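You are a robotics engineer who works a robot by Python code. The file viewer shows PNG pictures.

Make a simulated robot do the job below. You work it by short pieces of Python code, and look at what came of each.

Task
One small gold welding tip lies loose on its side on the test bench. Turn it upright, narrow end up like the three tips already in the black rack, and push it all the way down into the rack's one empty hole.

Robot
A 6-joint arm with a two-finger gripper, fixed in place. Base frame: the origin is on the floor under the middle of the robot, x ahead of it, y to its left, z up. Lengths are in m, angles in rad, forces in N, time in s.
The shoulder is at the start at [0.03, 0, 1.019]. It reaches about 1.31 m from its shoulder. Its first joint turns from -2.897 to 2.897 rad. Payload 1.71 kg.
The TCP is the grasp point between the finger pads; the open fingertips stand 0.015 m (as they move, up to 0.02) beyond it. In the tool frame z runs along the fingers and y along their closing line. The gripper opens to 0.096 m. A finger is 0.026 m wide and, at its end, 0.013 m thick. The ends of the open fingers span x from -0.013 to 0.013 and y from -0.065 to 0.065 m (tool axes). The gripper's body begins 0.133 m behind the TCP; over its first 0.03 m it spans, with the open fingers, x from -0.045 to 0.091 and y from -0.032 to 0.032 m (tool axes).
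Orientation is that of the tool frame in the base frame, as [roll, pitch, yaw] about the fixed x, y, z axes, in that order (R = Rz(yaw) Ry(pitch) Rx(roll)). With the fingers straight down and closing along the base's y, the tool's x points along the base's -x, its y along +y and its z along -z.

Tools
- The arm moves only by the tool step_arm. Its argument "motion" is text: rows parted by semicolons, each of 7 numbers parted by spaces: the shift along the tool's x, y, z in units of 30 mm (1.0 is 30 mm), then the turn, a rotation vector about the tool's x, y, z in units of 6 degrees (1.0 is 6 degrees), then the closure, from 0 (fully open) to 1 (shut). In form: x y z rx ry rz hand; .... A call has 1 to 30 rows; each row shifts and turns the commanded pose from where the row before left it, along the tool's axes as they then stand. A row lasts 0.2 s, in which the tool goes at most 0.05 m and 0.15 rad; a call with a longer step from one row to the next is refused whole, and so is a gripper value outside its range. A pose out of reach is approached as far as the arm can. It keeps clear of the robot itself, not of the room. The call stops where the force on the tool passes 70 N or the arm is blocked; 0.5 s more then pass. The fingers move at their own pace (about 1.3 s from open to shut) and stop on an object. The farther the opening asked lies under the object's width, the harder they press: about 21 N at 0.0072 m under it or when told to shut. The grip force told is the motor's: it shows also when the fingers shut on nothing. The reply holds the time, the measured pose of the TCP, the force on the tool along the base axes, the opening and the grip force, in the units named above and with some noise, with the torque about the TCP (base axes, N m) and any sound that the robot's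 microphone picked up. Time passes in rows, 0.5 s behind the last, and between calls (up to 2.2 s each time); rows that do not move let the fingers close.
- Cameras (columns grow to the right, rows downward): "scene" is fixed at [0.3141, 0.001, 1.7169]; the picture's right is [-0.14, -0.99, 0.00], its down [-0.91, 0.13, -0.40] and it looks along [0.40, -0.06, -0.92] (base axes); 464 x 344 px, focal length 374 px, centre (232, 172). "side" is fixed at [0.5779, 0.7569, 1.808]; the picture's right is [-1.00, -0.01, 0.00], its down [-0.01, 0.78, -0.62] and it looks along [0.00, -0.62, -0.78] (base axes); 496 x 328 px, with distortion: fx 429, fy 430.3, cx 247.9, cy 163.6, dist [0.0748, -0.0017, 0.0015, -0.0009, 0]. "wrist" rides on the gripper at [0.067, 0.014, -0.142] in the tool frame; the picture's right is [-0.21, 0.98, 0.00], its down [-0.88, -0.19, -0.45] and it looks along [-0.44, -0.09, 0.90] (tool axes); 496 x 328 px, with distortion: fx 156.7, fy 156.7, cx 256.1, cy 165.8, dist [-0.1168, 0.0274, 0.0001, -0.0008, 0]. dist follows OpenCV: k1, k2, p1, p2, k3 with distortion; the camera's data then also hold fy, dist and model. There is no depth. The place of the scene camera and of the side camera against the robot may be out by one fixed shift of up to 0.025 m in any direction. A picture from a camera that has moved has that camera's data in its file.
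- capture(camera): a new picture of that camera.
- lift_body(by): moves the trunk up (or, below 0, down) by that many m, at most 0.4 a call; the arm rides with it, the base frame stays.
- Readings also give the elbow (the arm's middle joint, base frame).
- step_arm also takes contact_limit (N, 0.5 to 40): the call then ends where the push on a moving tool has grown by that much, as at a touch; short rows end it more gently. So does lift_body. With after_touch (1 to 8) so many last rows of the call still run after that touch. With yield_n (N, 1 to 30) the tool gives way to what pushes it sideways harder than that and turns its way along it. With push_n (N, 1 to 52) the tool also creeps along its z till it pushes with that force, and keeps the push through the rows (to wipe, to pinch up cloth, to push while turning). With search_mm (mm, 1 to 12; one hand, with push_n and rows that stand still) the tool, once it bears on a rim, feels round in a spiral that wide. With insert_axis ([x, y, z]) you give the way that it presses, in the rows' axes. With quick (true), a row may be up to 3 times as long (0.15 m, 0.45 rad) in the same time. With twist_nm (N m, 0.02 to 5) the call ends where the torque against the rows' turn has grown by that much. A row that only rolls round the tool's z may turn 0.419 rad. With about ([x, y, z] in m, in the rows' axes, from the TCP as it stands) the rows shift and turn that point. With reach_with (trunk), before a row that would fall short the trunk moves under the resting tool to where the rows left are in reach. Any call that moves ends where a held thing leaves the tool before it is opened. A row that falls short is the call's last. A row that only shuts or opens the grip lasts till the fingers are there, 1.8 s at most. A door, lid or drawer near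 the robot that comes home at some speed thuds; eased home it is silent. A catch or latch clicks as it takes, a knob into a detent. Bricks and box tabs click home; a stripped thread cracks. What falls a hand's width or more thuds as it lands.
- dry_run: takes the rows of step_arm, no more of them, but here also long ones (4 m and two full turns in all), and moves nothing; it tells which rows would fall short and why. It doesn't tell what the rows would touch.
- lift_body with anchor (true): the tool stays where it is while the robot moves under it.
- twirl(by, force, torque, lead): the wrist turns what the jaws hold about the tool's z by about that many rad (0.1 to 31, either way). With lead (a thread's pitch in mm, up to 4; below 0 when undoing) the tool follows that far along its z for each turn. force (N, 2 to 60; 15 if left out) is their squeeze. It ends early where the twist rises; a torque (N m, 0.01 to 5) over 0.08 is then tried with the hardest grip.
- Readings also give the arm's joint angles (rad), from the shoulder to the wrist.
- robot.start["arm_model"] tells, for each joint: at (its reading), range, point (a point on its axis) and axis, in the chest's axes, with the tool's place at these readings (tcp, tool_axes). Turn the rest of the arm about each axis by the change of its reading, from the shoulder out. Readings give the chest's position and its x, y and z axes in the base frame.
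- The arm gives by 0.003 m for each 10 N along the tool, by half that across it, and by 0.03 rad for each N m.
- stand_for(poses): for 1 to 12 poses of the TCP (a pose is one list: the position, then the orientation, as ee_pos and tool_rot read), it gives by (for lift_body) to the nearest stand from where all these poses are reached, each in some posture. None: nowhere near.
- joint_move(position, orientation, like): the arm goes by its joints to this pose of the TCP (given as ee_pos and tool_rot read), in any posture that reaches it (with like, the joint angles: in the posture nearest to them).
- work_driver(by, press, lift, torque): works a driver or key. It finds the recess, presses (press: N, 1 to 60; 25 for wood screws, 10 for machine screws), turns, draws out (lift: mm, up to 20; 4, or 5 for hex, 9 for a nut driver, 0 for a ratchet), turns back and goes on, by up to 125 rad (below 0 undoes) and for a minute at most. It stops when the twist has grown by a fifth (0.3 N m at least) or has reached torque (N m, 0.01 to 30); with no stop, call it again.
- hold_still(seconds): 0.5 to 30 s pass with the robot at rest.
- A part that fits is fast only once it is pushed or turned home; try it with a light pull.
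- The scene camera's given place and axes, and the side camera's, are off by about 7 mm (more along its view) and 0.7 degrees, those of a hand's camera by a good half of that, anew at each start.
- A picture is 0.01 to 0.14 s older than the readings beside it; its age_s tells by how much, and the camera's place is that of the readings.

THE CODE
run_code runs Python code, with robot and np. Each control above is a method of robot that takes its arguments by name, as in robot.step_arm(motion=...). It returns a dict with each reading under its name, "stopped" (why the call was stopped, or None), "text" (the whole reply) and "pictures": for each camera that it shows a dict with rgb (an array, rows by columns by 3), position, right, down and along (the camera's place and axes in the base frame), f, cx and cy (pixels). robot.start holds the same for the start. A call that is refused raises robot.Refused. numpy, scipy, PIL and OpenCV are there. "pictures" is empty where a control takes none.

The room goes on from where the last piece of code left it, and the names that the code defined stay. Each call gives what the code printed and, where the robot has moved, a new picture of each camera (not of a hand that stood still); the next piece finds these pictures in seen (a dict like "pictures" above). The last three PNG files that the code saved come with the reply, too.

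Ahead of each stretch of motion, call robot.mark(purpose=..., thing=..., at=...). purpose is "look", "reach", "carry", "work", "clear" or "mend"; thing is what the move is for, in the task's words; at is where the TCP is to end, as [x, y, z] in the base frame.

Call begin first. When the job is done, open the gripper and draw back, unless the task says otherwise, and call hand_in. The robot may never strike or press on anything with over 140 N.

Request:
begin()

```text
The code runs in /workdir/runs/start0.
time: 0.0
ee_pos: [0.4827, -0.2957, 1.1658]
tool_rot: [-3.14, -0.001, -3.141]
wrist_force: [0.3, -0.4, 0.5]
torque: [0.01, 0.02, 0.01]
finger_gap: 0.0959
gripper_force: 0.0
joint angles: [0.602, -0.058, 0.0, 1.77, 0.007, 1.559, -0.602]
elbow: [0.0075, 0.0163, 1.5169]
trunk travel left (down, up): [-0.186, 0.204]
chest position: [0.0163, 0.0002, 1.0183]
chest axes: [[0.9999, -0.0002, -0.0156], [0.0002, 1.0, 0.0], [0.0156, 0.0, 0.9999]]
at 0 s; pictures: scene, wrist, side
```

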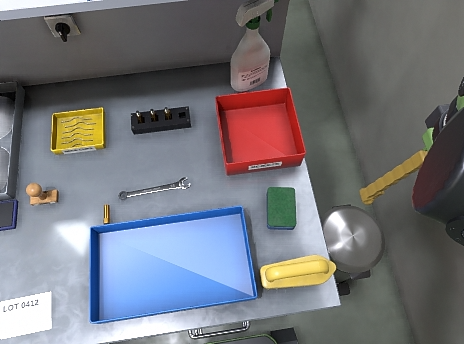

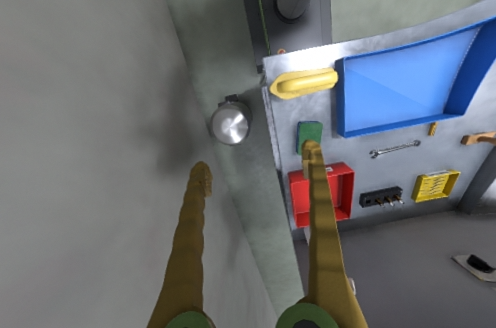

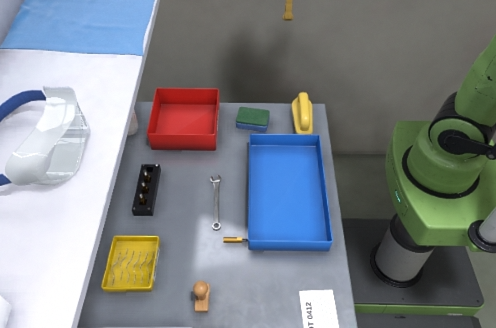

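```python
import numpy as np, cv2
from PIL import Image
s=robot.start
print({k:v for k,v in s.items() if k not in('pictures',)})
for k,p in s['pictures'].items():
    print(k,{a:b for a,b in p.items() if a!='rgb'})
def crop(p,box,sc,name):
    im=Image.fromarray(np.asarray(p['rgb']).astype(np.uint8)).crop(box)
    im=im.resize((im.width*sc,im.height*sc),Image.BICUBIC); im.save(name)
crop(s['pictures']['scene'],(80,90,220,240),7,'a.png')
crop(s['pictures']['side'],(120,150,270,260),7,'b.png')
crop(s['pictures']['wrist'],(340,100,470,220),7,'c.png')
```

```text
{'stopped': None, 'text': 'time: 0.0\nee_pos: [0.4827, -0.2957, 1.1658]\ntool_rot: [-3.14, -0.001, -3.141]\nwrist_force: [0.3, -0.4, 0.5]\ntorque: [0.01, 0.02, 0.01]\nfinger_gap: 0.0959\ngripper_force: 0.0\njoint angles: [0.602, -0.058, 0.0, 1.77, 0.007, 1.559, -0.602]\nelbow: [0.0075, 0.0163, 1.5169]\ntrunk travel left (down, up): [-0.186, 0.204]\nchest position: [0.0163, 0.0002, 1.0183]\nchest axes: [[0.9999, -0.0002, -0.0156], [0.0002, 1.0, 0.0], [0.0156, 0.0, 0.9999]]', 'time': 0.0, 'ee_pos': [0.4827, -0.2957, 1.1658], 'tool_rot': [-3.14, -0.001, -3.141], 'wrist_force': [0.3, -0.4, 0.5], 'torque': [0.01, 0.02, 0.01], 'finger_gap': 0.0959, 'gripper_force': 0.0, 'joint angles': [0.602, -0.058, 0.0, 1.77, 0.007, 1.559, -0.602], 'elbow': [0.0075, 0.0163, 1.5169], 'trunk travel left (down, up)': [-0.186, 0.204], 'chest position': [0.0163, 0.0002, 1.0183], 'chest axes': [[0.9999, -0.0002, -0.0156], [0.0002, 1.0, 0.0], [0.0156, 0.0, 0.9999]], 'arm_model': {'at': [0.60161, -0.05847, 0.0, 1.76994, 0.00733, 1.55823, -0.60127], 'range': [[-2.86234, 2.86234], [-0.90757, 1.46608], [0.0, 0.0], [0.48869, 2.9147], [-2.86234, 2.86234], [-2.00713, 2.00713], [-3.00197, 3.00197]], 'point': [[0.0169, 0.0, -0.1774], [0.0141, 0.0, 0.0006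], [0.0046, 0.005, 0.15], [-0.0177, 0.0165, 0.4985], [0.3561, -0.2392, 0.4132], [0.4385, -0.2958, 0.4145], [0.4404, -0.2958, 0.3495]], 'axis': [[0.0156, 0.0, -0.9999], [0.0, 0.0, 0.0], [0.0, 0.0, 0.0], [0.0, 0.0, 0.0], [0.8243, -0.566, 0.0128], [0.5658, 0.8244, 0.0162], [0.0301, -0.001, -0.9996]], 'slides': [False, False, False, False, False, False, False], 'tcp': [0.4461, -0.296, 0.1626], 'tool_axes': [[-0.9996, 0.0004, -0.0301], [0.0004, 1.0, -0.001], [0.0301, -0.001, -0.9996]]}}
scene {'position': array([3.1410e-01, 1.0000e-03, 1.7169e+00]), 'right': array([-0.1393, -0.9902,  0.    ]), 'down': array([-0.9069,  0.1276, -0.4016]), 'along': array([ 0.3977, -0.056 , -0.9158]), 'f': 374.3, 'cx': 232.0, 'cy': 172.0, 'age_s': 0.118}
wrist {'position': array([ 0.4149, -0.2816,  1.3092]), 'right': array([ 0.206 ,  0.9785, -0.001 ]), 'down': array([ 0.8762, -0.184 ,  0.4453]), 'along': array([ 0.4356, -0.0926, -0.8954]), 'f': 156.7, 'cx': 256.1, 'cy': 165.8, 'fy': 156.7, 'dist': array([-1.168e-01,  2.740e-02,  1.000e-04, -8.000e-04,  0.000e+00]), 'model': 'radial', 'age_s': 0.142}
side {'position': array([0.5779, 0.7569, 1.808 ]), 'right': array([-1.    , -0.0072,  0.    ]), 'down': array([-0.0057,  0.7841, -0.6206]), 'along': array([ 0.0045, -0.6206, -0.7842]), 'f': 429.0, 'cx': 247.9, 'cy': 163.6, 'fy': 430.3, 'dist': array([ 0.0748, -0.0017,  0.0015, -0.0009,  0.    ]), 'model': 'radial', 'age_s': 0.128}
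at 0 s; pictures: a.png, b.png, c.png
```

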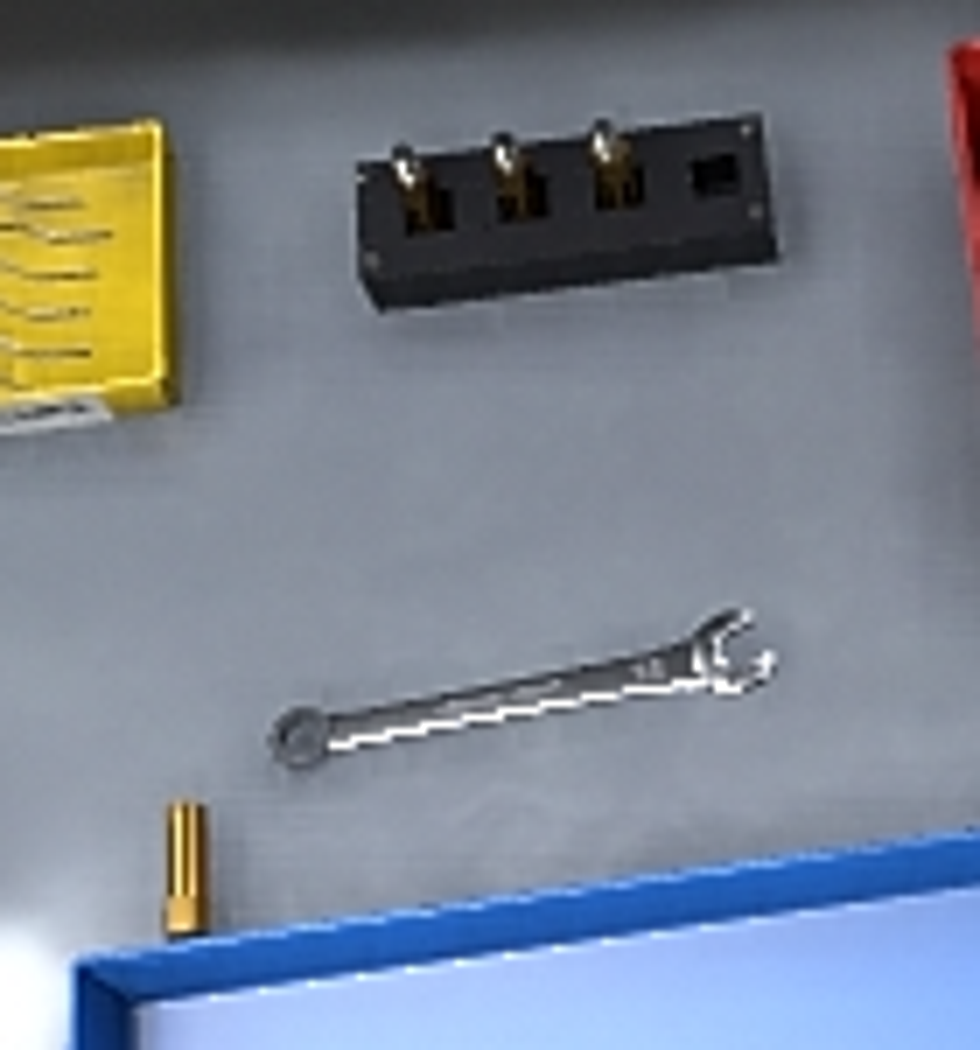

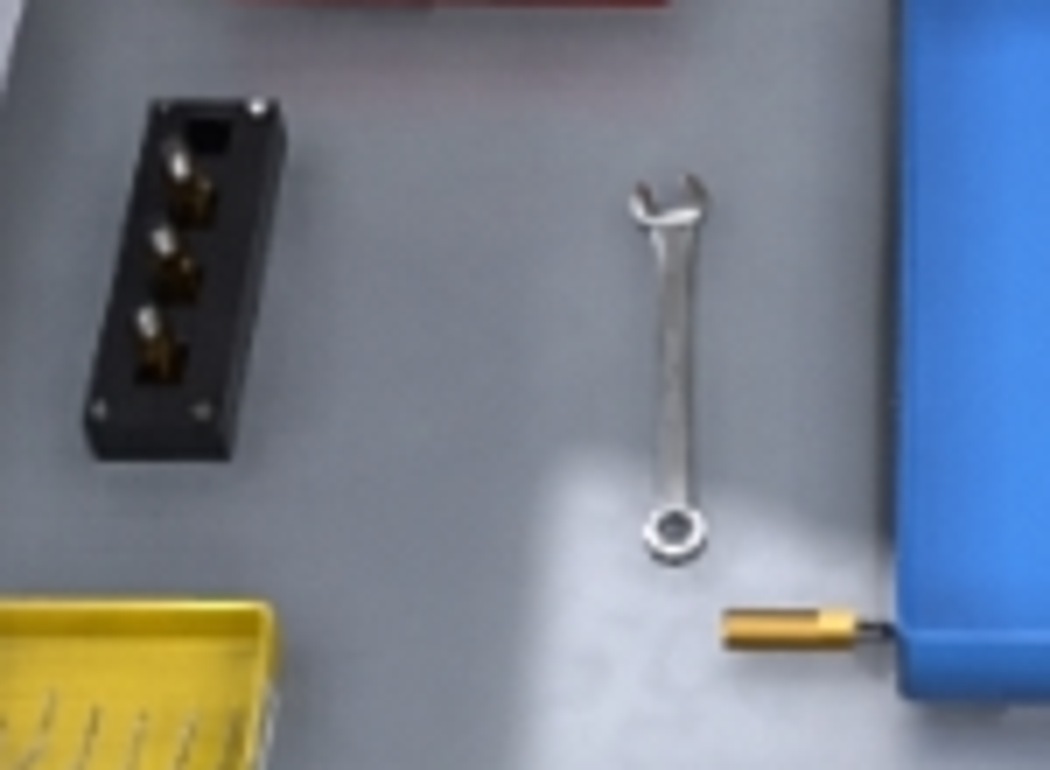

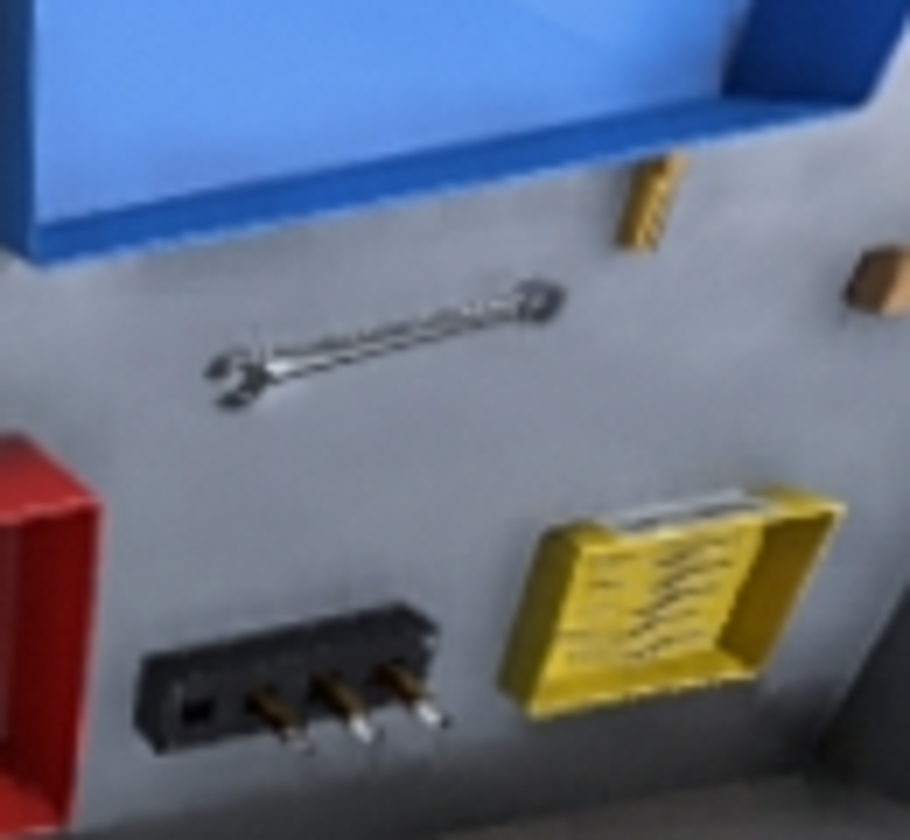

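```python
from scipy.spatial.transform import Rotation as Rot
def K(p): return np.array([[p['f'],0,p['cx']],[0,p.get('fy',p['f']),p['cy']],[0,0,1.]])
def D(p): return np.array(p.get('dist',np.zeros(5)),float)
def RC(p): return np.array([p['right'],p['down'],p['along']],float).T
def ray(p,uv):
    n=cv2.undistortPointsIter(np.array([[uv]],float),K(p),D(p),None,None,(3,100,1e-9))[0,0]
    d=RC(p)@np.array([n[0],n[1],1]); return np.array(p['position'],float),d/np.linalg.norm(d)
def proj(p,X):
    X=np.atleast_2d(X).astype(float); c=(X-p['position'])@RC(p)
    return cv2.projectPoints(c,np.zeros(3),np.zeros(3),K(p),D(p))[0][:,0]
def tri(obs):
    A=np.zeros((3,3));b=np.zeros(3);rs=[ray(p,uv) for p,uv in obs]
    for o,d in rs:
        M=np.eye(3)-np.outer(d,d);A+=M;b+=M@o
    X=np.linalg.solve(A,b)
    return X,[np.linalg.norm(np.cross(X-o,d)) for o,d in rs]
def onz(p,uv,z):
    o,d=ray(p,uv); return o+d*(z-o[2])/d[2]
def avgcap(cam,n=8):
    ps=[robot.capture(camera=cam)['pictures'][cam] for _ in range(n)]
    p=dict(ps[-1]); p['rgb']=np.mean([np.asarray(q['rgb'],float) for q in ps],0)
    for k in ('position','right','down','along'): p[k]=np.mean([q[k] for q in ps],0)
    return p
np.set_printoptions(precision=4,suppress=True)
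S0=avgcap('scene');D0=avgcap('side');W0=avgcap('wrist')
def c(x0,y0,sc,u,v): return (x0+u/sc-0.5,y0+v/sc-0.5)
pts={'hole':((714,175),(208,134),(197,708)),'ring':((301,738),(675,531),(537,301)),'tipbase':((187,803),(722,628),(637,248)),
'tip3top':((602,126),(173,143),(305,745)),'tip1top':((402,150),(145,310),(443,722)),'shoulder':((185,930),(856,627),None),
'bluecorner':((78,960),(899,634),(865,100)),'yellow':((163,383),(270,606),(843,508))}
for k,(a,b,w) in pts.items():
    ob=[(S0,c(80,90,7,*a)),(D0,c(120,150,7,*b))]
    print(k,tri(ob))
    if w: print('   ',tri(ob+[(W0,c(340,100,7,*w))]))
crop(S0,(0,0,464,344),3,'a.png');crop(D0,(0,0,496,328),3,'b.png');crop(W0,(0,0,496,328),3,'c.png')
```

```text
hole (array([0.846 , 0.0566, 0.8993]), [np.float64(0.00011413818325088777), np.float64(0.00011413818325098426)])
    (array([0.8503, 0.051 , 0.8859]), [np.float64(0.007359011611156797), np.float64(0.0038663679775414322), np.float64(0.0058543432661448775)])
ring (array([0.6589, 0.2162, 0.8763]), [np.float64(0.0024772276950431847), np.float64(0.002477227695043055)])
    (array([0.6603, 0.2129, 0.8639]), [np.float64(0.006913407784685844), np.float64(0.004802274858130403), np.float64(0.005471861315952386)])
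tipbase (array([0.6404, 0.2546, 0.8771]), [np.float64(0.002474562317863626), np.float64(0.0024745623178636595)])
    (array([0.6411, 0.2524, 0.8668]), [np.float64(0.005761446606707109), np.float64(0.004482174195561698), np.float64(0.0048472048356254715)])
tip3top (array([0.8463, 0.091 , 0.9385]), [np.float64(5.701204661287999e-05), np.float64(5.7012046612546365e-05)])
    (array([0.8513, 0.0854, 0.9243]), [np.float64(0.007994225401347605), np.float64(0.0043233149586406165), np.float64(0.006257357923034733)])
tip1top (array([0.8463, 0.1617, 0.9362]), [np.float64(0.001175795289432692), np.float64(0.0011757952894330603)])
    (array([0.8509, 0.1576, 0.9252]), [np.float64(0.006557251284372496), np.float64(0.00347644211137478), np.float64(0.004758690603134172)])
shoulder (array([0.5945, 0.2549, 0.8794]), [np.float64(0.001897423450307639), np.float64(0.0018974234503076016)])
bluecorner (array([0.5786, 0.2772, 0.9151]), [np.float64(0.002934162691557018), np.float64(0.0029341626915571797)])
    (array([0.5775, 0.2755, 0.9061]), [np.float64(0.005293858227354609), np.float64(0.0054897051832630845), np.float64(0.005964720724873421)])
yellow (array([0.7929, 0.2568, 0.8951]), [np.float64(0.002649337846338355), np.float64(0.0026493378463384528)])
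    (array([0.7658, 0.2706, 0.9368]), [np.float64(0.025368499126733626), np.float64(0.02112618381779125), np.float64(0.028929158687659266)])
at 0 s; pictures: a.png, b.png, c.png
```

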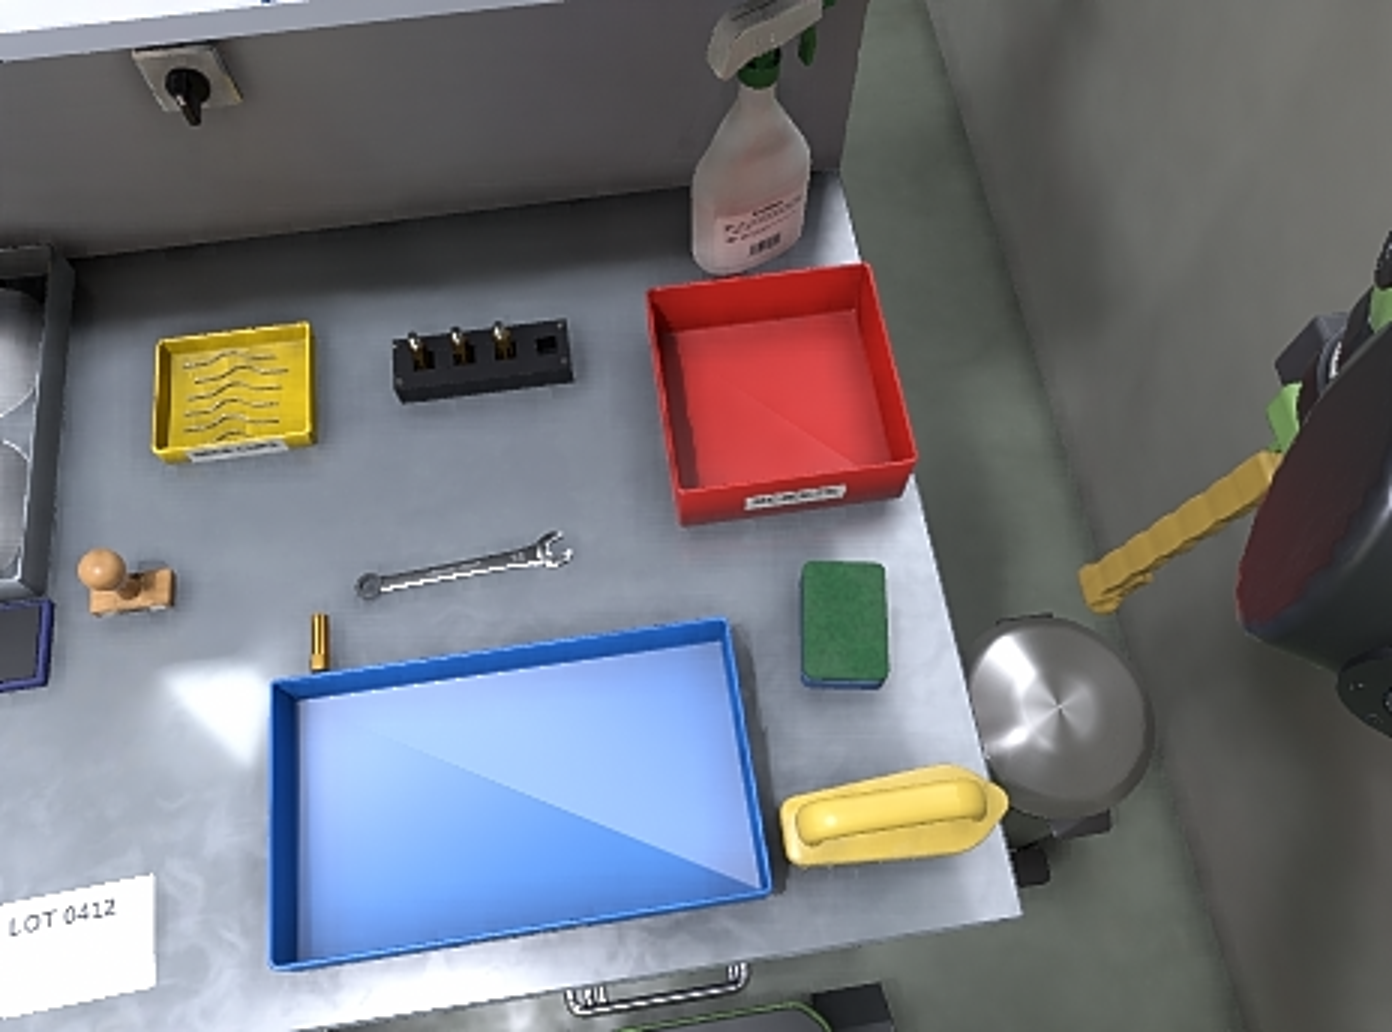

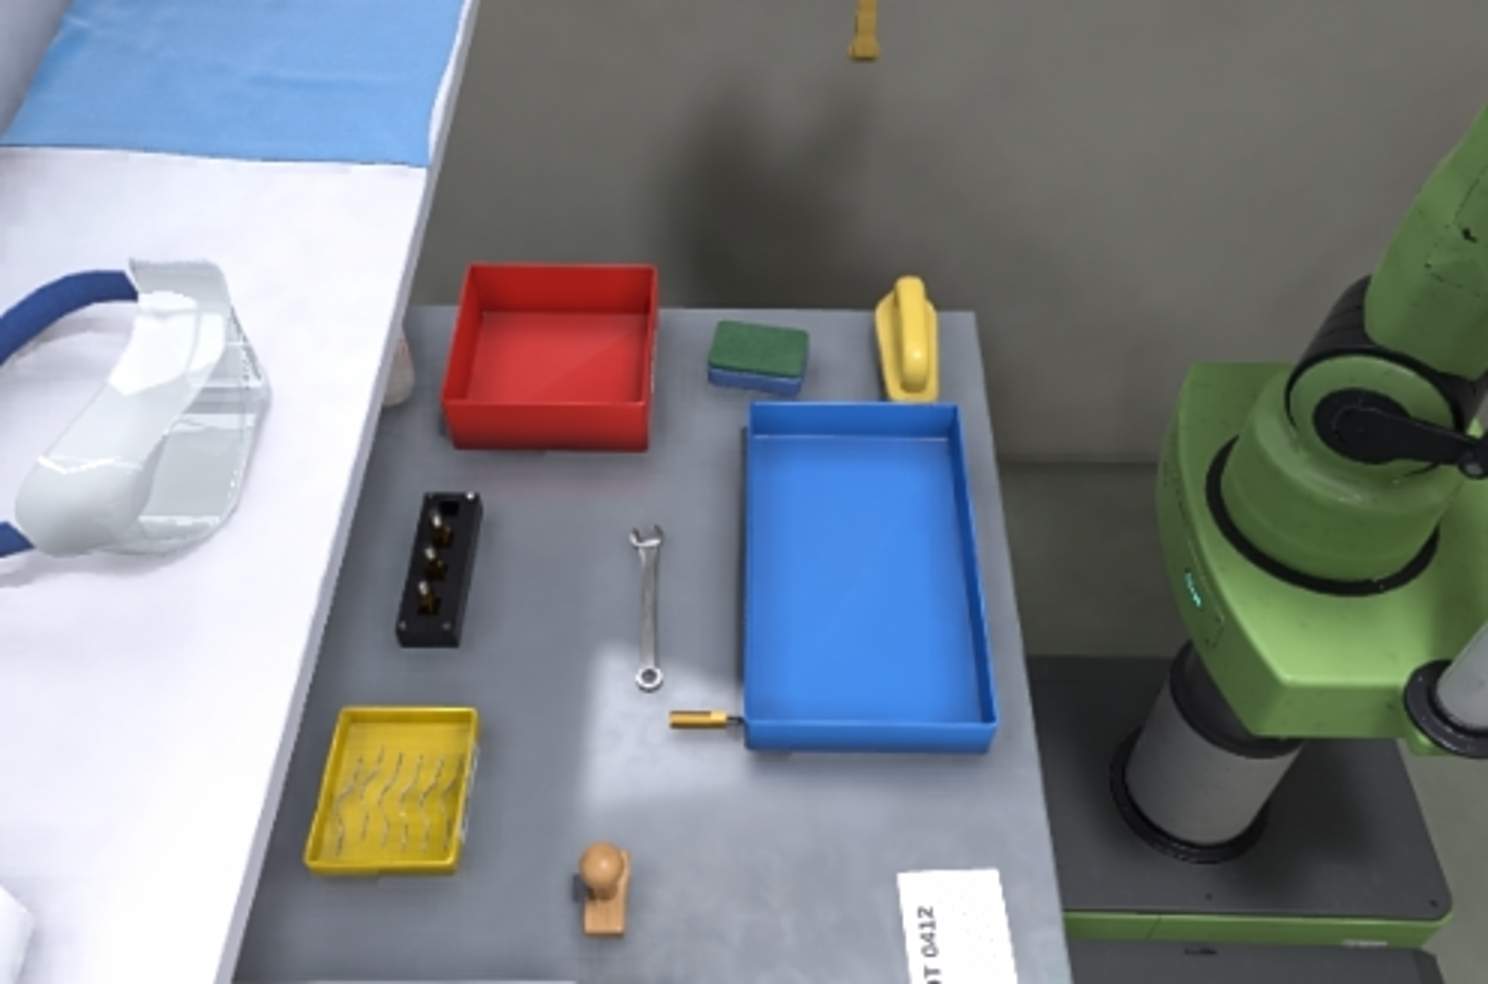

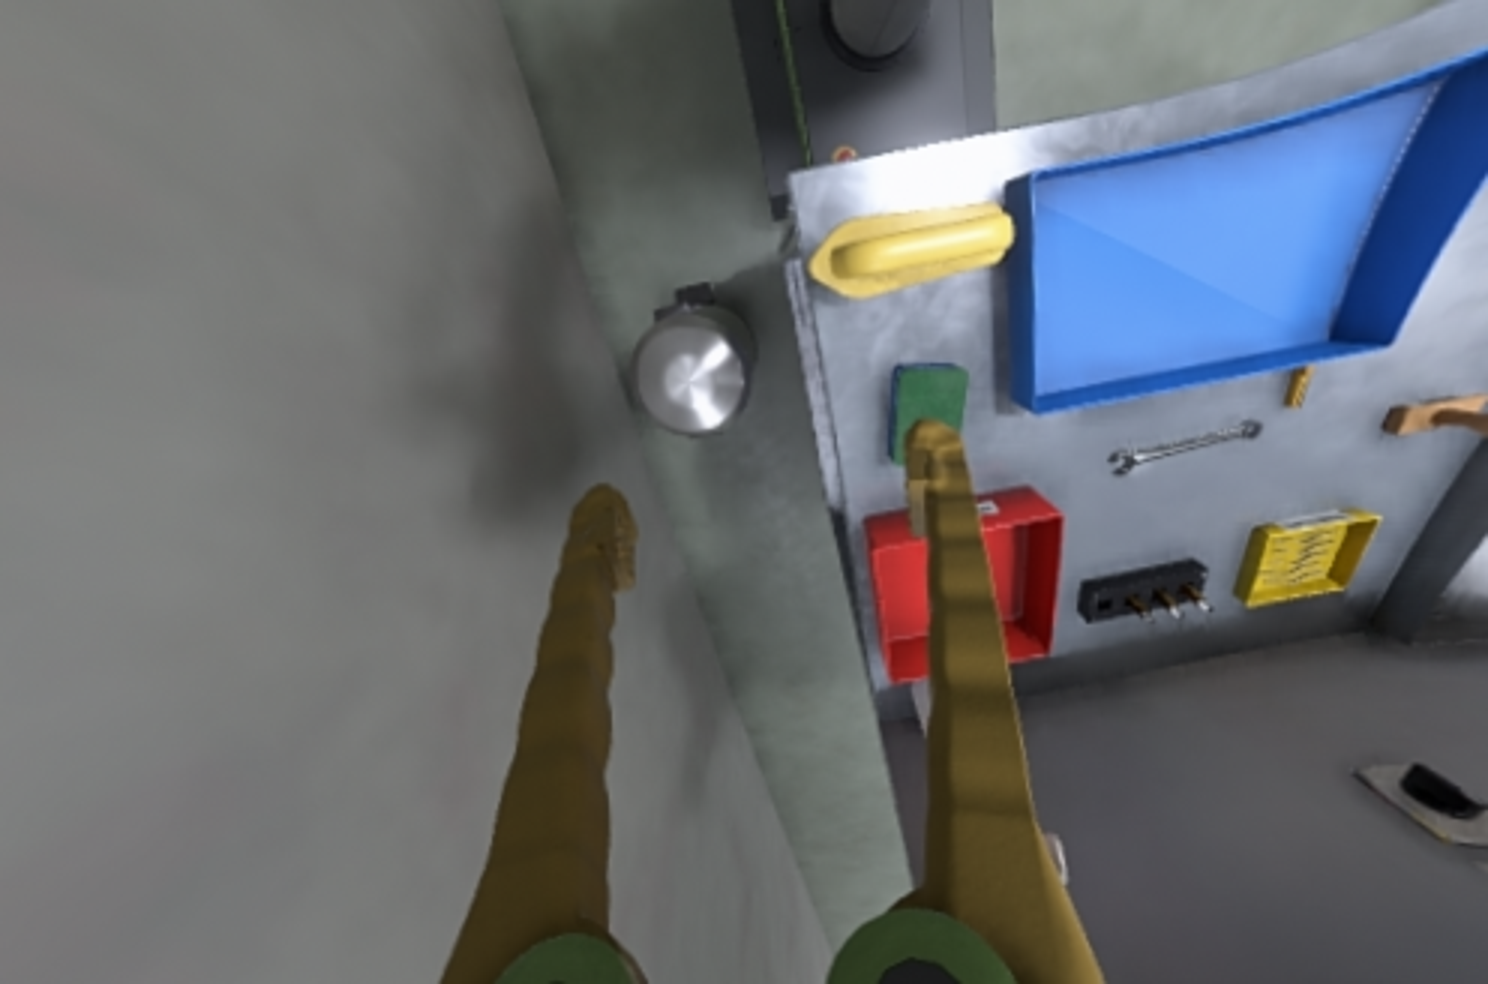

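```python
def plane(p,a,b):
    o,d1=ray(p,a);_,d2=ray(p,b);n=np.cross(d1,d2);n/=np.linalg.norm(n);return n,n@o
c3=lambda u,v:c(0,0,3,u,v)
n1,e1=plane(D0,c3(466,0),c3(215,980))
for uv in [(0,30),(150,14),(260,2)]:
    o,d=ray(S0,c3(*uv));print('shelf top edge',o+d*(e1-n1@o)/(n1@d))
n1,e1=plane(D0,c3(479,0),c3(233,980))
for uv in [(0,62),(300,31),(560,2)]:
    o,d=ray(S0,c3(*uv));print('shelf low edge',o+d*(e1-n1@o)/(n1@d))
for k,a,b in [('red +x+y',(648,290),(445,400)),('red -x+y',(677,494),(652,402)),('red -x-y',(916,458),(657,266)),('blue +x-y',(726,620),(749,403)),('blue -x+y',(271,967),(997,720)),('bench corner',(1021,914),(975,312)),('stamp',(102,570),(602,865)),('sponge',(803,562),(709,365)),('yellow',(316,428),(478,708))]:
    print(k,tri([(S0,c3(*a)),(D0,c3(*b))]))
print('back wall',onz(S0,c3(400,222),0.873))
crop(S0,(350,100,464,220),8,'a.png');crop(D0,(270,0,310,30),20,'b.png');crop(W0,(170,120,350,220),7,'c.png')
```

```text
shelf top edge [0.7676 0.2611 1.3339]
shelf top edge [0.7674 0.1931 1.3346]
shelf top edge [0.7672 0.1425 1.3353]
shelf low edge [0.7666 0.2704 1.3171]
shelf low edge [0.766  0.1297 1.3178]
shelf low edge [0.7647 0.0046 1.3203]
red +x+y (array([ 0.8569, -0.0337,  0.9428]), [np.float64(0.0019731065661314786), np.float64(0.0019731065661315167)])
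red -x+y (array([ 0.6699, -0.0329,  0.9426]), [np.float64(0.0019262741272959366), np.float64(0.00192627412729563)])
red -x-y (array([ 0.6753, -0.2198,  0.9389]), [np.float64(0.0028245213961145955), np.float64(0.0028245213961145704)])
blue +x-y (array([ 0.5789, -0.0583,  0.9115]), [np.float64(0.0015183368405617753), np.float64(0.001518336840561794)])
blue -x+y (array([0.3832, 0.2751, 0.9177]), [np.float64(0.004307307791876691), np.float64(0.004307307791876776)])
bench corner (array([ 0.3435, -0.2392,  0.8578]), [np.float64(0.000983107157115824), np.float64(0.0009831071571157358)])
stamp (array([0.6776, 0.3988, 0.933 ]), [np.float64(0.0034511297864066198), np.float64(0.003451129786406249)])
sponge (array([ 0.6208, -0.1257,  0.8942]), [np.float64(0.0011450356580105547), np.float64(0.0011450356580105859)])
yellow (array([0.7948, 0.2528, 0.8941]), [np.float64(0.0008097263417059884), np.float64(0.0008097263417062187)])
back wall [1.0154 0.181  0.873 ]
at 0 s; pictures: a.png, b.png, c.png
```

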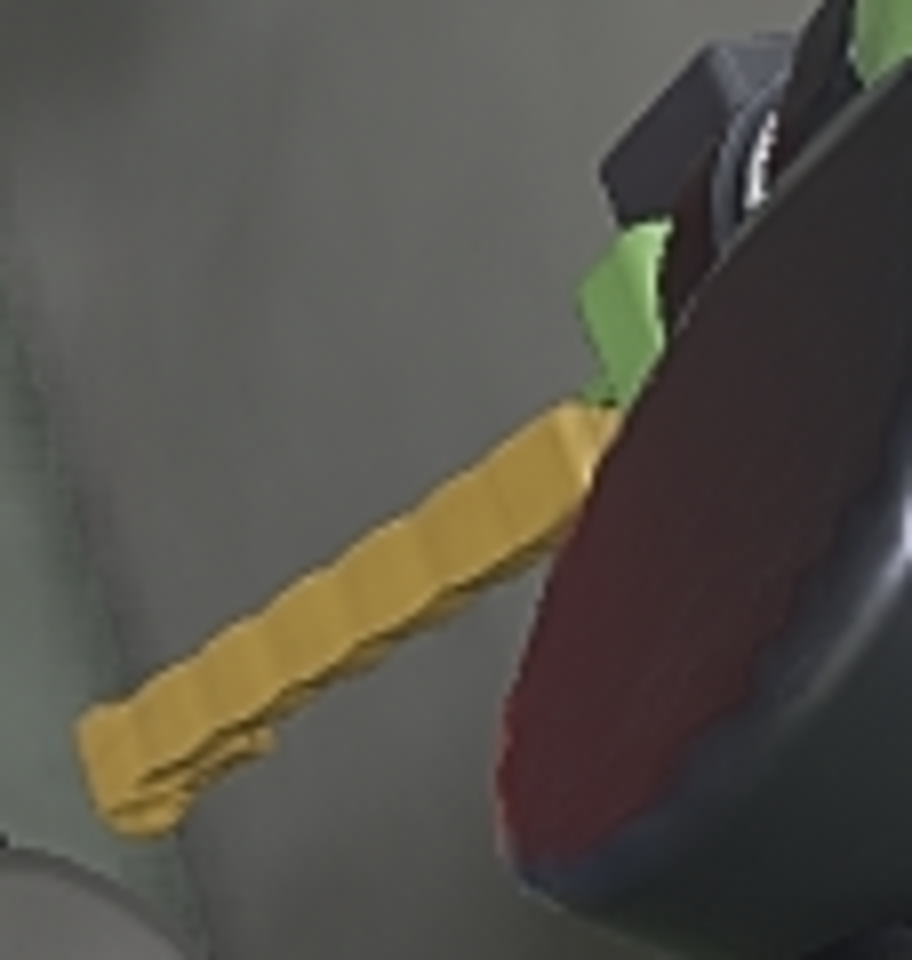

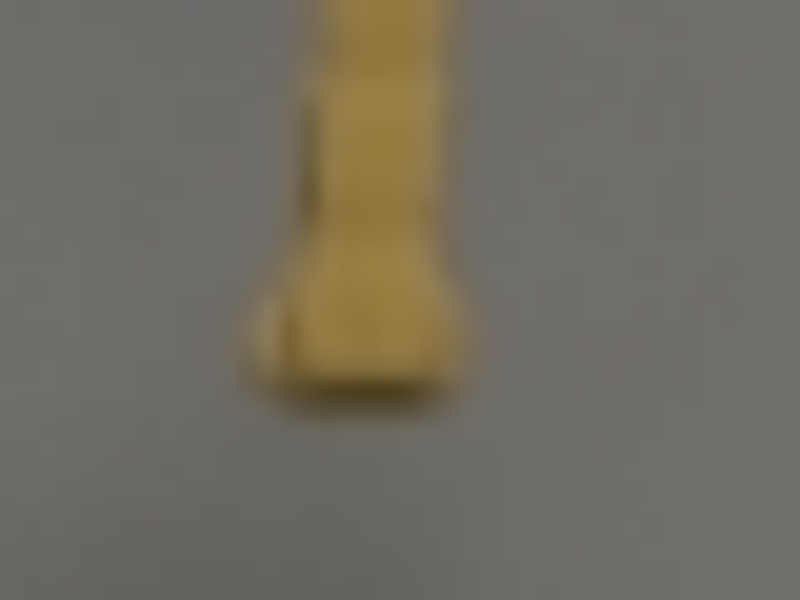

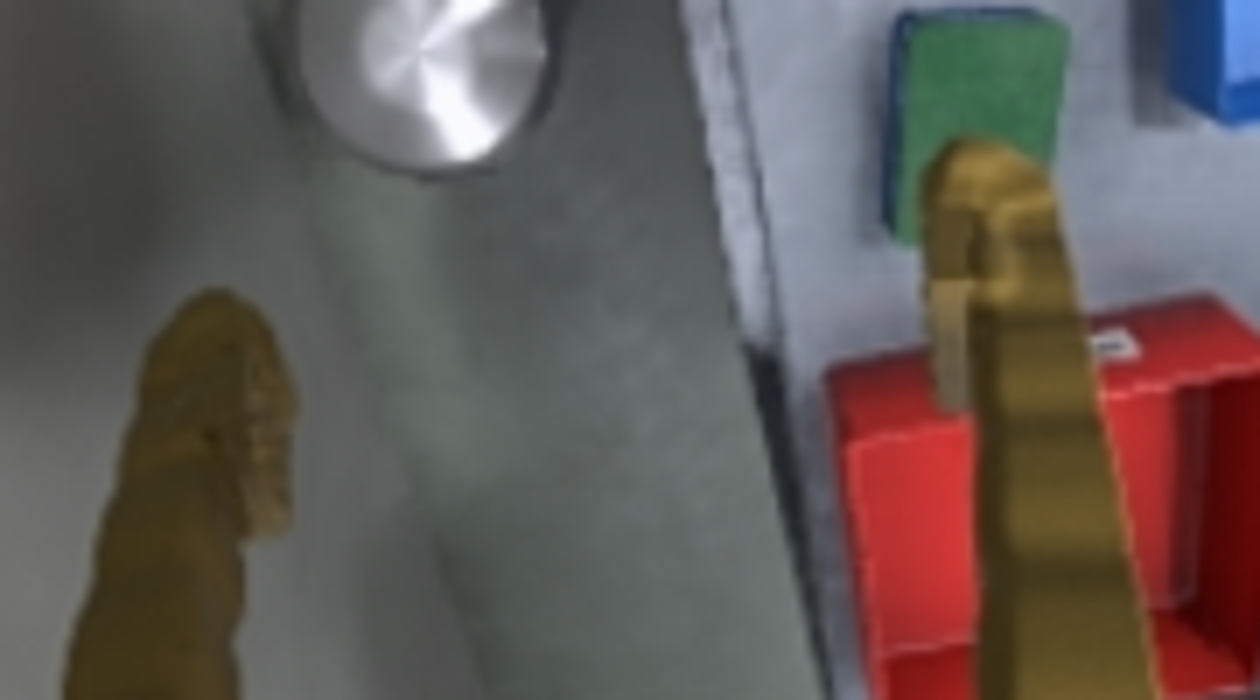

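```python
from scipy.spatial.transform import Slerp
from scipy.interpolate import CubicSpline
def pose(r): return np.array(r['ee_pos'],float),Rot.from_euler('xyz',r['tool_rot'])
Rdown=Rot.from_matrix(np.diag([-1.,1,-1]))
def Rpick(a,yaw=0): return Rot.from_euler('z',yaw,degrees=True)*Rot.from_euler('y',-a,degrees=True)*Rdown
def Rins(a,yaw):  # fingers point along heading yaw, a deg below level, tool x up
    return Rot.from_euler('z',yaw+180,degrees=True)*Rot.from_euler('y',90,degrees=True)*Rpick(a)
def rows(P,Rs,H):
    out=[]
    for i in range(1,len(P)):
        d=Rs[i-1].inv().apply(P[i]-P[i-1])/0.03
        w=np.degrees((Rs[i-1].inv()*Rs[i]).as_rotvec())/6
        out.append(' '.join('%.5f'%v for v in [*d,*w,H[i]]))
    return '; '.join(out)
def ease(n,k=3):
    v=np.array([min(1,(i+1)/(k+1),(n-i)/(k+1)) for i in range(n)]);return np.r_[0,np.cumsum(v)/v.sum()].clip(0,1)
def line(p0,R0,p1,R1,h0,h1,n,k=3):
    t=ease(n,k);sl=Slerp([0,1],Rot.concatenate([R0,R1]))
    return [p0+(np.array(p1)-p0)*u for u in t],[sl(u) for u in t],[h0+(h1-h0)*u for u in t]
p0,R0=pose(robot.start)
for yaw in (-60,-40,-20,20,40):
    P=[p0,np.array([0.595,0.253,0.96]),np.array([0.6,0.253,0.89]),np.array([0.61,0.253,0.98]),np.array([0.835,0.055,0.97]),np.array([0.835,0.055,0.915])]
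    Rs=[R0,Rpick(20),Rpick(20),Rpick(20),Rins(20,yaw),Rins(20,yaw)]
    print(yaw,np.degrees((Rs[3].inv()*Rs[4]).magnitude()),robot.dry_run(motion=rows(P,Rs,[0.5]*6)))
```

```text
-60 138.59037789072914 {'stopped': None, 'text': "would fall short: row 1, 2, 3, 4 (row 1: the arm would meet the robot's body; short by 0.559 m and 0.314 rad; another posture of the arm reaches the last pose; with reach_with the robot looks for a place from which the rows are in reach)", 'would fall short': "row 1, 2, 3, 4 (row 1: the arm would meet the robot's body; short by 0.559 m and 0.314 rad; another posture of the arm reaches the last pose; with reach_with the robot looks for a place from which the rows are in reach)", 'pictures': {}}
-40 152.00910928221717 {'stopped': None, 'text': "would fall short: row 1, 2, 3, 4 (row 1: the arm would meet the robot's body; short by 0.559 m and 0.314 rad; another posture of the arm reaches the last pose; with reach_with the robot looks for a place from which the rows are in reach)", 'would fall short': "row 1, 2, 3, 4 (row 1: the arm would meet the robot's body; short by 0.559 m and 0.314 rad; another posture of the arm reaches the last pose; with reach_with the robot looks for a place from which the rows are in reach)", 'pictures': {}}
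-20 165.89395573943364 {'stopped': None, 'text': "would fall short: row 1, 2, 3, 4, 5 (row 1: the arm would meet the robot's body; short by 0.559 m and 0.314 rad; another posture of the arm reaches the last pose; with reach_with the robot looks for a place from which the rows are in reach)", 'would fall short': "row 1, 2, 3, 4, 5 (row 1: the arm would meet the robot's body; short by 0.559 m and 0.314 rad; another posture of the arm reaches the last pose; with reach_with the robot looks for a place from which the rows are in reach)", 'pictures': {}}
20 165.89395573943364 {'stopped': None, 'text': "would fall short: row 1, 2, 3, 4 (row 1: the arm would meet the robot's body; short by 0.559 m and 0.314 rad; another posture of the arm reaches the last pose; with reach_with the robot looks for a place from which the rows are in reach)", 'would fall short': "row 1, 2, 3, 4 (row 1: the arm would meet the robot's body; short by 0.559 m and 0.314 rad; another posture of the arm reaches the last pose; with reach_with the robot looks for a place from which the rows are in reach)", 'pictures': {}}
40 152.00910928221717 {'stopped': None, 'text': "would fall short: row 1, 2, 3, 4 (row 1: the arm would meet the robot's body; short by 0.559 m and 0.314 rad; another posture of the arm reaches the last pose; with reach_with the robot looks for a place from which the rows are in reach)", 'would fall short': "row 1, 2, 3, 4 (row 1: the arm would meet the robot's body; short by 0.559 m and 0.314 rad; another posture of the arm reaches the last pose; with reach_with the robot looks for a place from which the rows are in reach)", 'pictures': {}}
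at 0 s; pictures: scene, wrist, side
```

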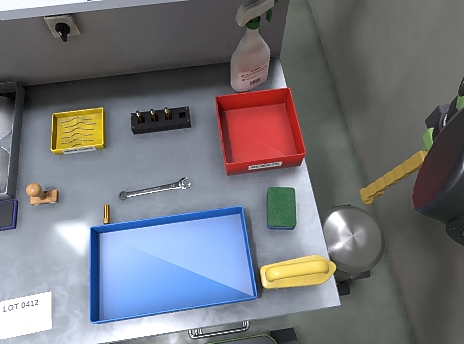

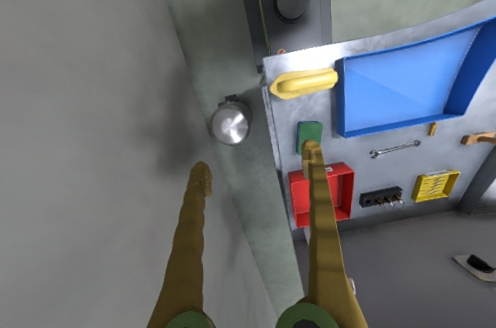

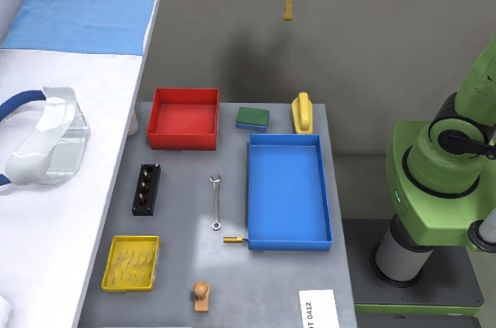

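```python
for yaw in (-60,-40,-20,20,40):
    P=[p0,np.array([0.58,-0.15,1.12]),np.array([0.63,0.06,1.05]),np.array([0.60,0.253,0.96]),np.array([0.6,0.253,0.89]),np.array([0.61,0.253,0.98]),np.array([0.835,0.055,0.97]),np.array([0.835,0.055,0.915])]
    Rs=[R0,Rpick(6),Rpick(14),Rpick(20),Rpick(20),Rpick(20),Rins(20,yaw),Rins(20,yaw)]
    print(yaw,robot.dry_run(motion=rows(P,Rs,[0.5]*9))['text'])
print(robot.stand_for(poses=[[*p,*r.as_euler('xyz')] for p,r in zip(P,Rs)]))
```

```text
-60 every row is in reach
-40 every row is in reach
-20 every row is in reach
20 every row is in reach
40 every row is in reach
{'stopped': None, 'text': 'by: 0.0', 'by': 0.0, 'pictures': {}}
at 0 s; pictures: scene, wrist, side
```

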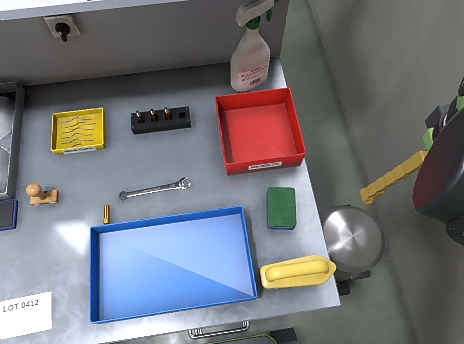

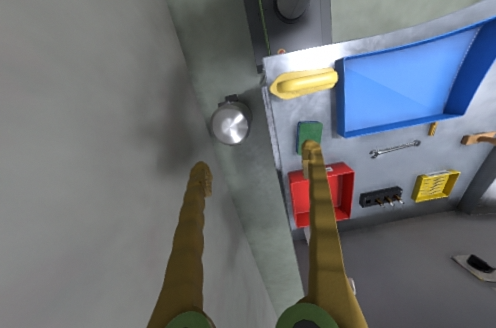

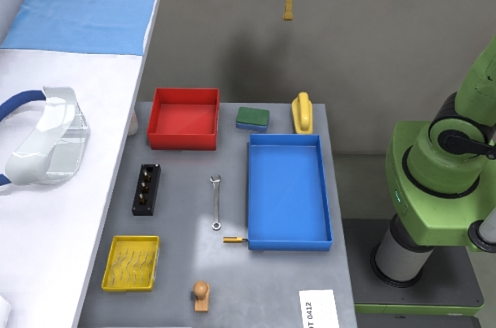

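```python
def spline(Pw,Rw,Hw,n,k=3):
    Pw=np.array(Pw,float);s_=np.r_[0,np.cumsum(np.linalg.norm(np.diff(Pw,axis=0),axis=1))];s_/=s_[-1]
    cs=CubicSpline(s_,Pw,bc_type='natural');sl=Slerp(s_,Rot.concatenate(Rw));t=ease(n,k)
    return [cs(u) for u in t],[sl(u) for u in t],list(np.interp(t,s_,Hw))
A=spline([p0,[0.58,-0.15,1.115],[0.635,0.07,1.03]],[R0,Rpick(6),Rpick(14)],[0,0.2,0.4],13,2)
print(robot.dry_run(motion=rows(*A))['text'])
B=spline([A[0][-1],[0.625,0.18,0.985],[0.597,0.252,0.95]],[Rpick(14),Rpick(17),Rpick(18)],[.4,.55,0.62],8,2)
t=robot.dry_run(motion=rows(*A)+'; '+rows(*B))['text'];print(t)
views=[(robot.start,W0,S0,D0)]
def snap(r,n=6):
    v=(r,avgcap('wrist',n),avgcap('scene',n),avgcap('side',n));views.append(v);return v
if t.startswith('every'):
    robot.mark(purpose='reach',thing='gold welding tip',at=[0.597,0.252,0.95])
    r=robot.step_arm(motion=rows(*A));print(r['text']);snap(r)
    if not r['stopped']:
        r=robot.step_arm(motion=rows(*B));print(r['text']);snap(r)
    crop(views[1][1],(0,0,496,328),3,'a.png');crop(views[-1][1],(0,0,496,328),3,'b.png');crop(views[-1][3],(0,0,496,328),3,'c.png')
```

```text
every row is in reach
every row is in reach
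time: 3.8
ee_pos: [0.6338, 0.0688, 1.0306]
tool_rot: [3.139, 0.24, 3.137]
wrist_force: [-0.3, 0.4, 0.0]
torque: [-0.02, -0.03, 0.01]
finger_gap: 0.0581
gripper_force: 0.1
joint angles: [-0.131, 0.063, 0.0, 2.1, -0.031, 1.316, 0.14]
elbow: [0.0635, 0.0028, 1.518]
joints allow a turn about the tool's z of: [2.793, -3.142]
trunk travel left (down, up): [-0.186, 0.204]
chest position: [0.0162, 0.0002, 1.0183]
chest axes: [[0.9999, -0.0002, -0.0155], [0.0002, 1.0, 0.0], [0.0155, 0.0, 0.9999]]
time: 5.8
ee_pos: [0.5986, 0.2532, 0.9501]
tool_rot: [-3.141, 0.318, -3.14]
wrist_force: [0.6, 0.7, -0.8]
torque: [0.01, 0.03, 0.0]
finger_gap: 0.037
gripper_force: 0.1
joint angles: [-0.494, 0.188, 0.0, 2.309, -0.164, 1.281, 0.518]
elbow: [0.109, 0.0454, 1.5085]
joints allow a turn about the tool's z of: [2.443, -3.491]
trunk travel left (down, up): [-0.186, 0.204]
chest position: [0.0163, 0.0001, 1.0183]
chest axes: [[0.9999, -0.0002, -0.0156], [0.0002, 1.0, 0.0001], [0.0156, -0.0001, 0.9999]]
at 6 s; pictures: scene, wrist, side, a.png, b.png, c.png
```

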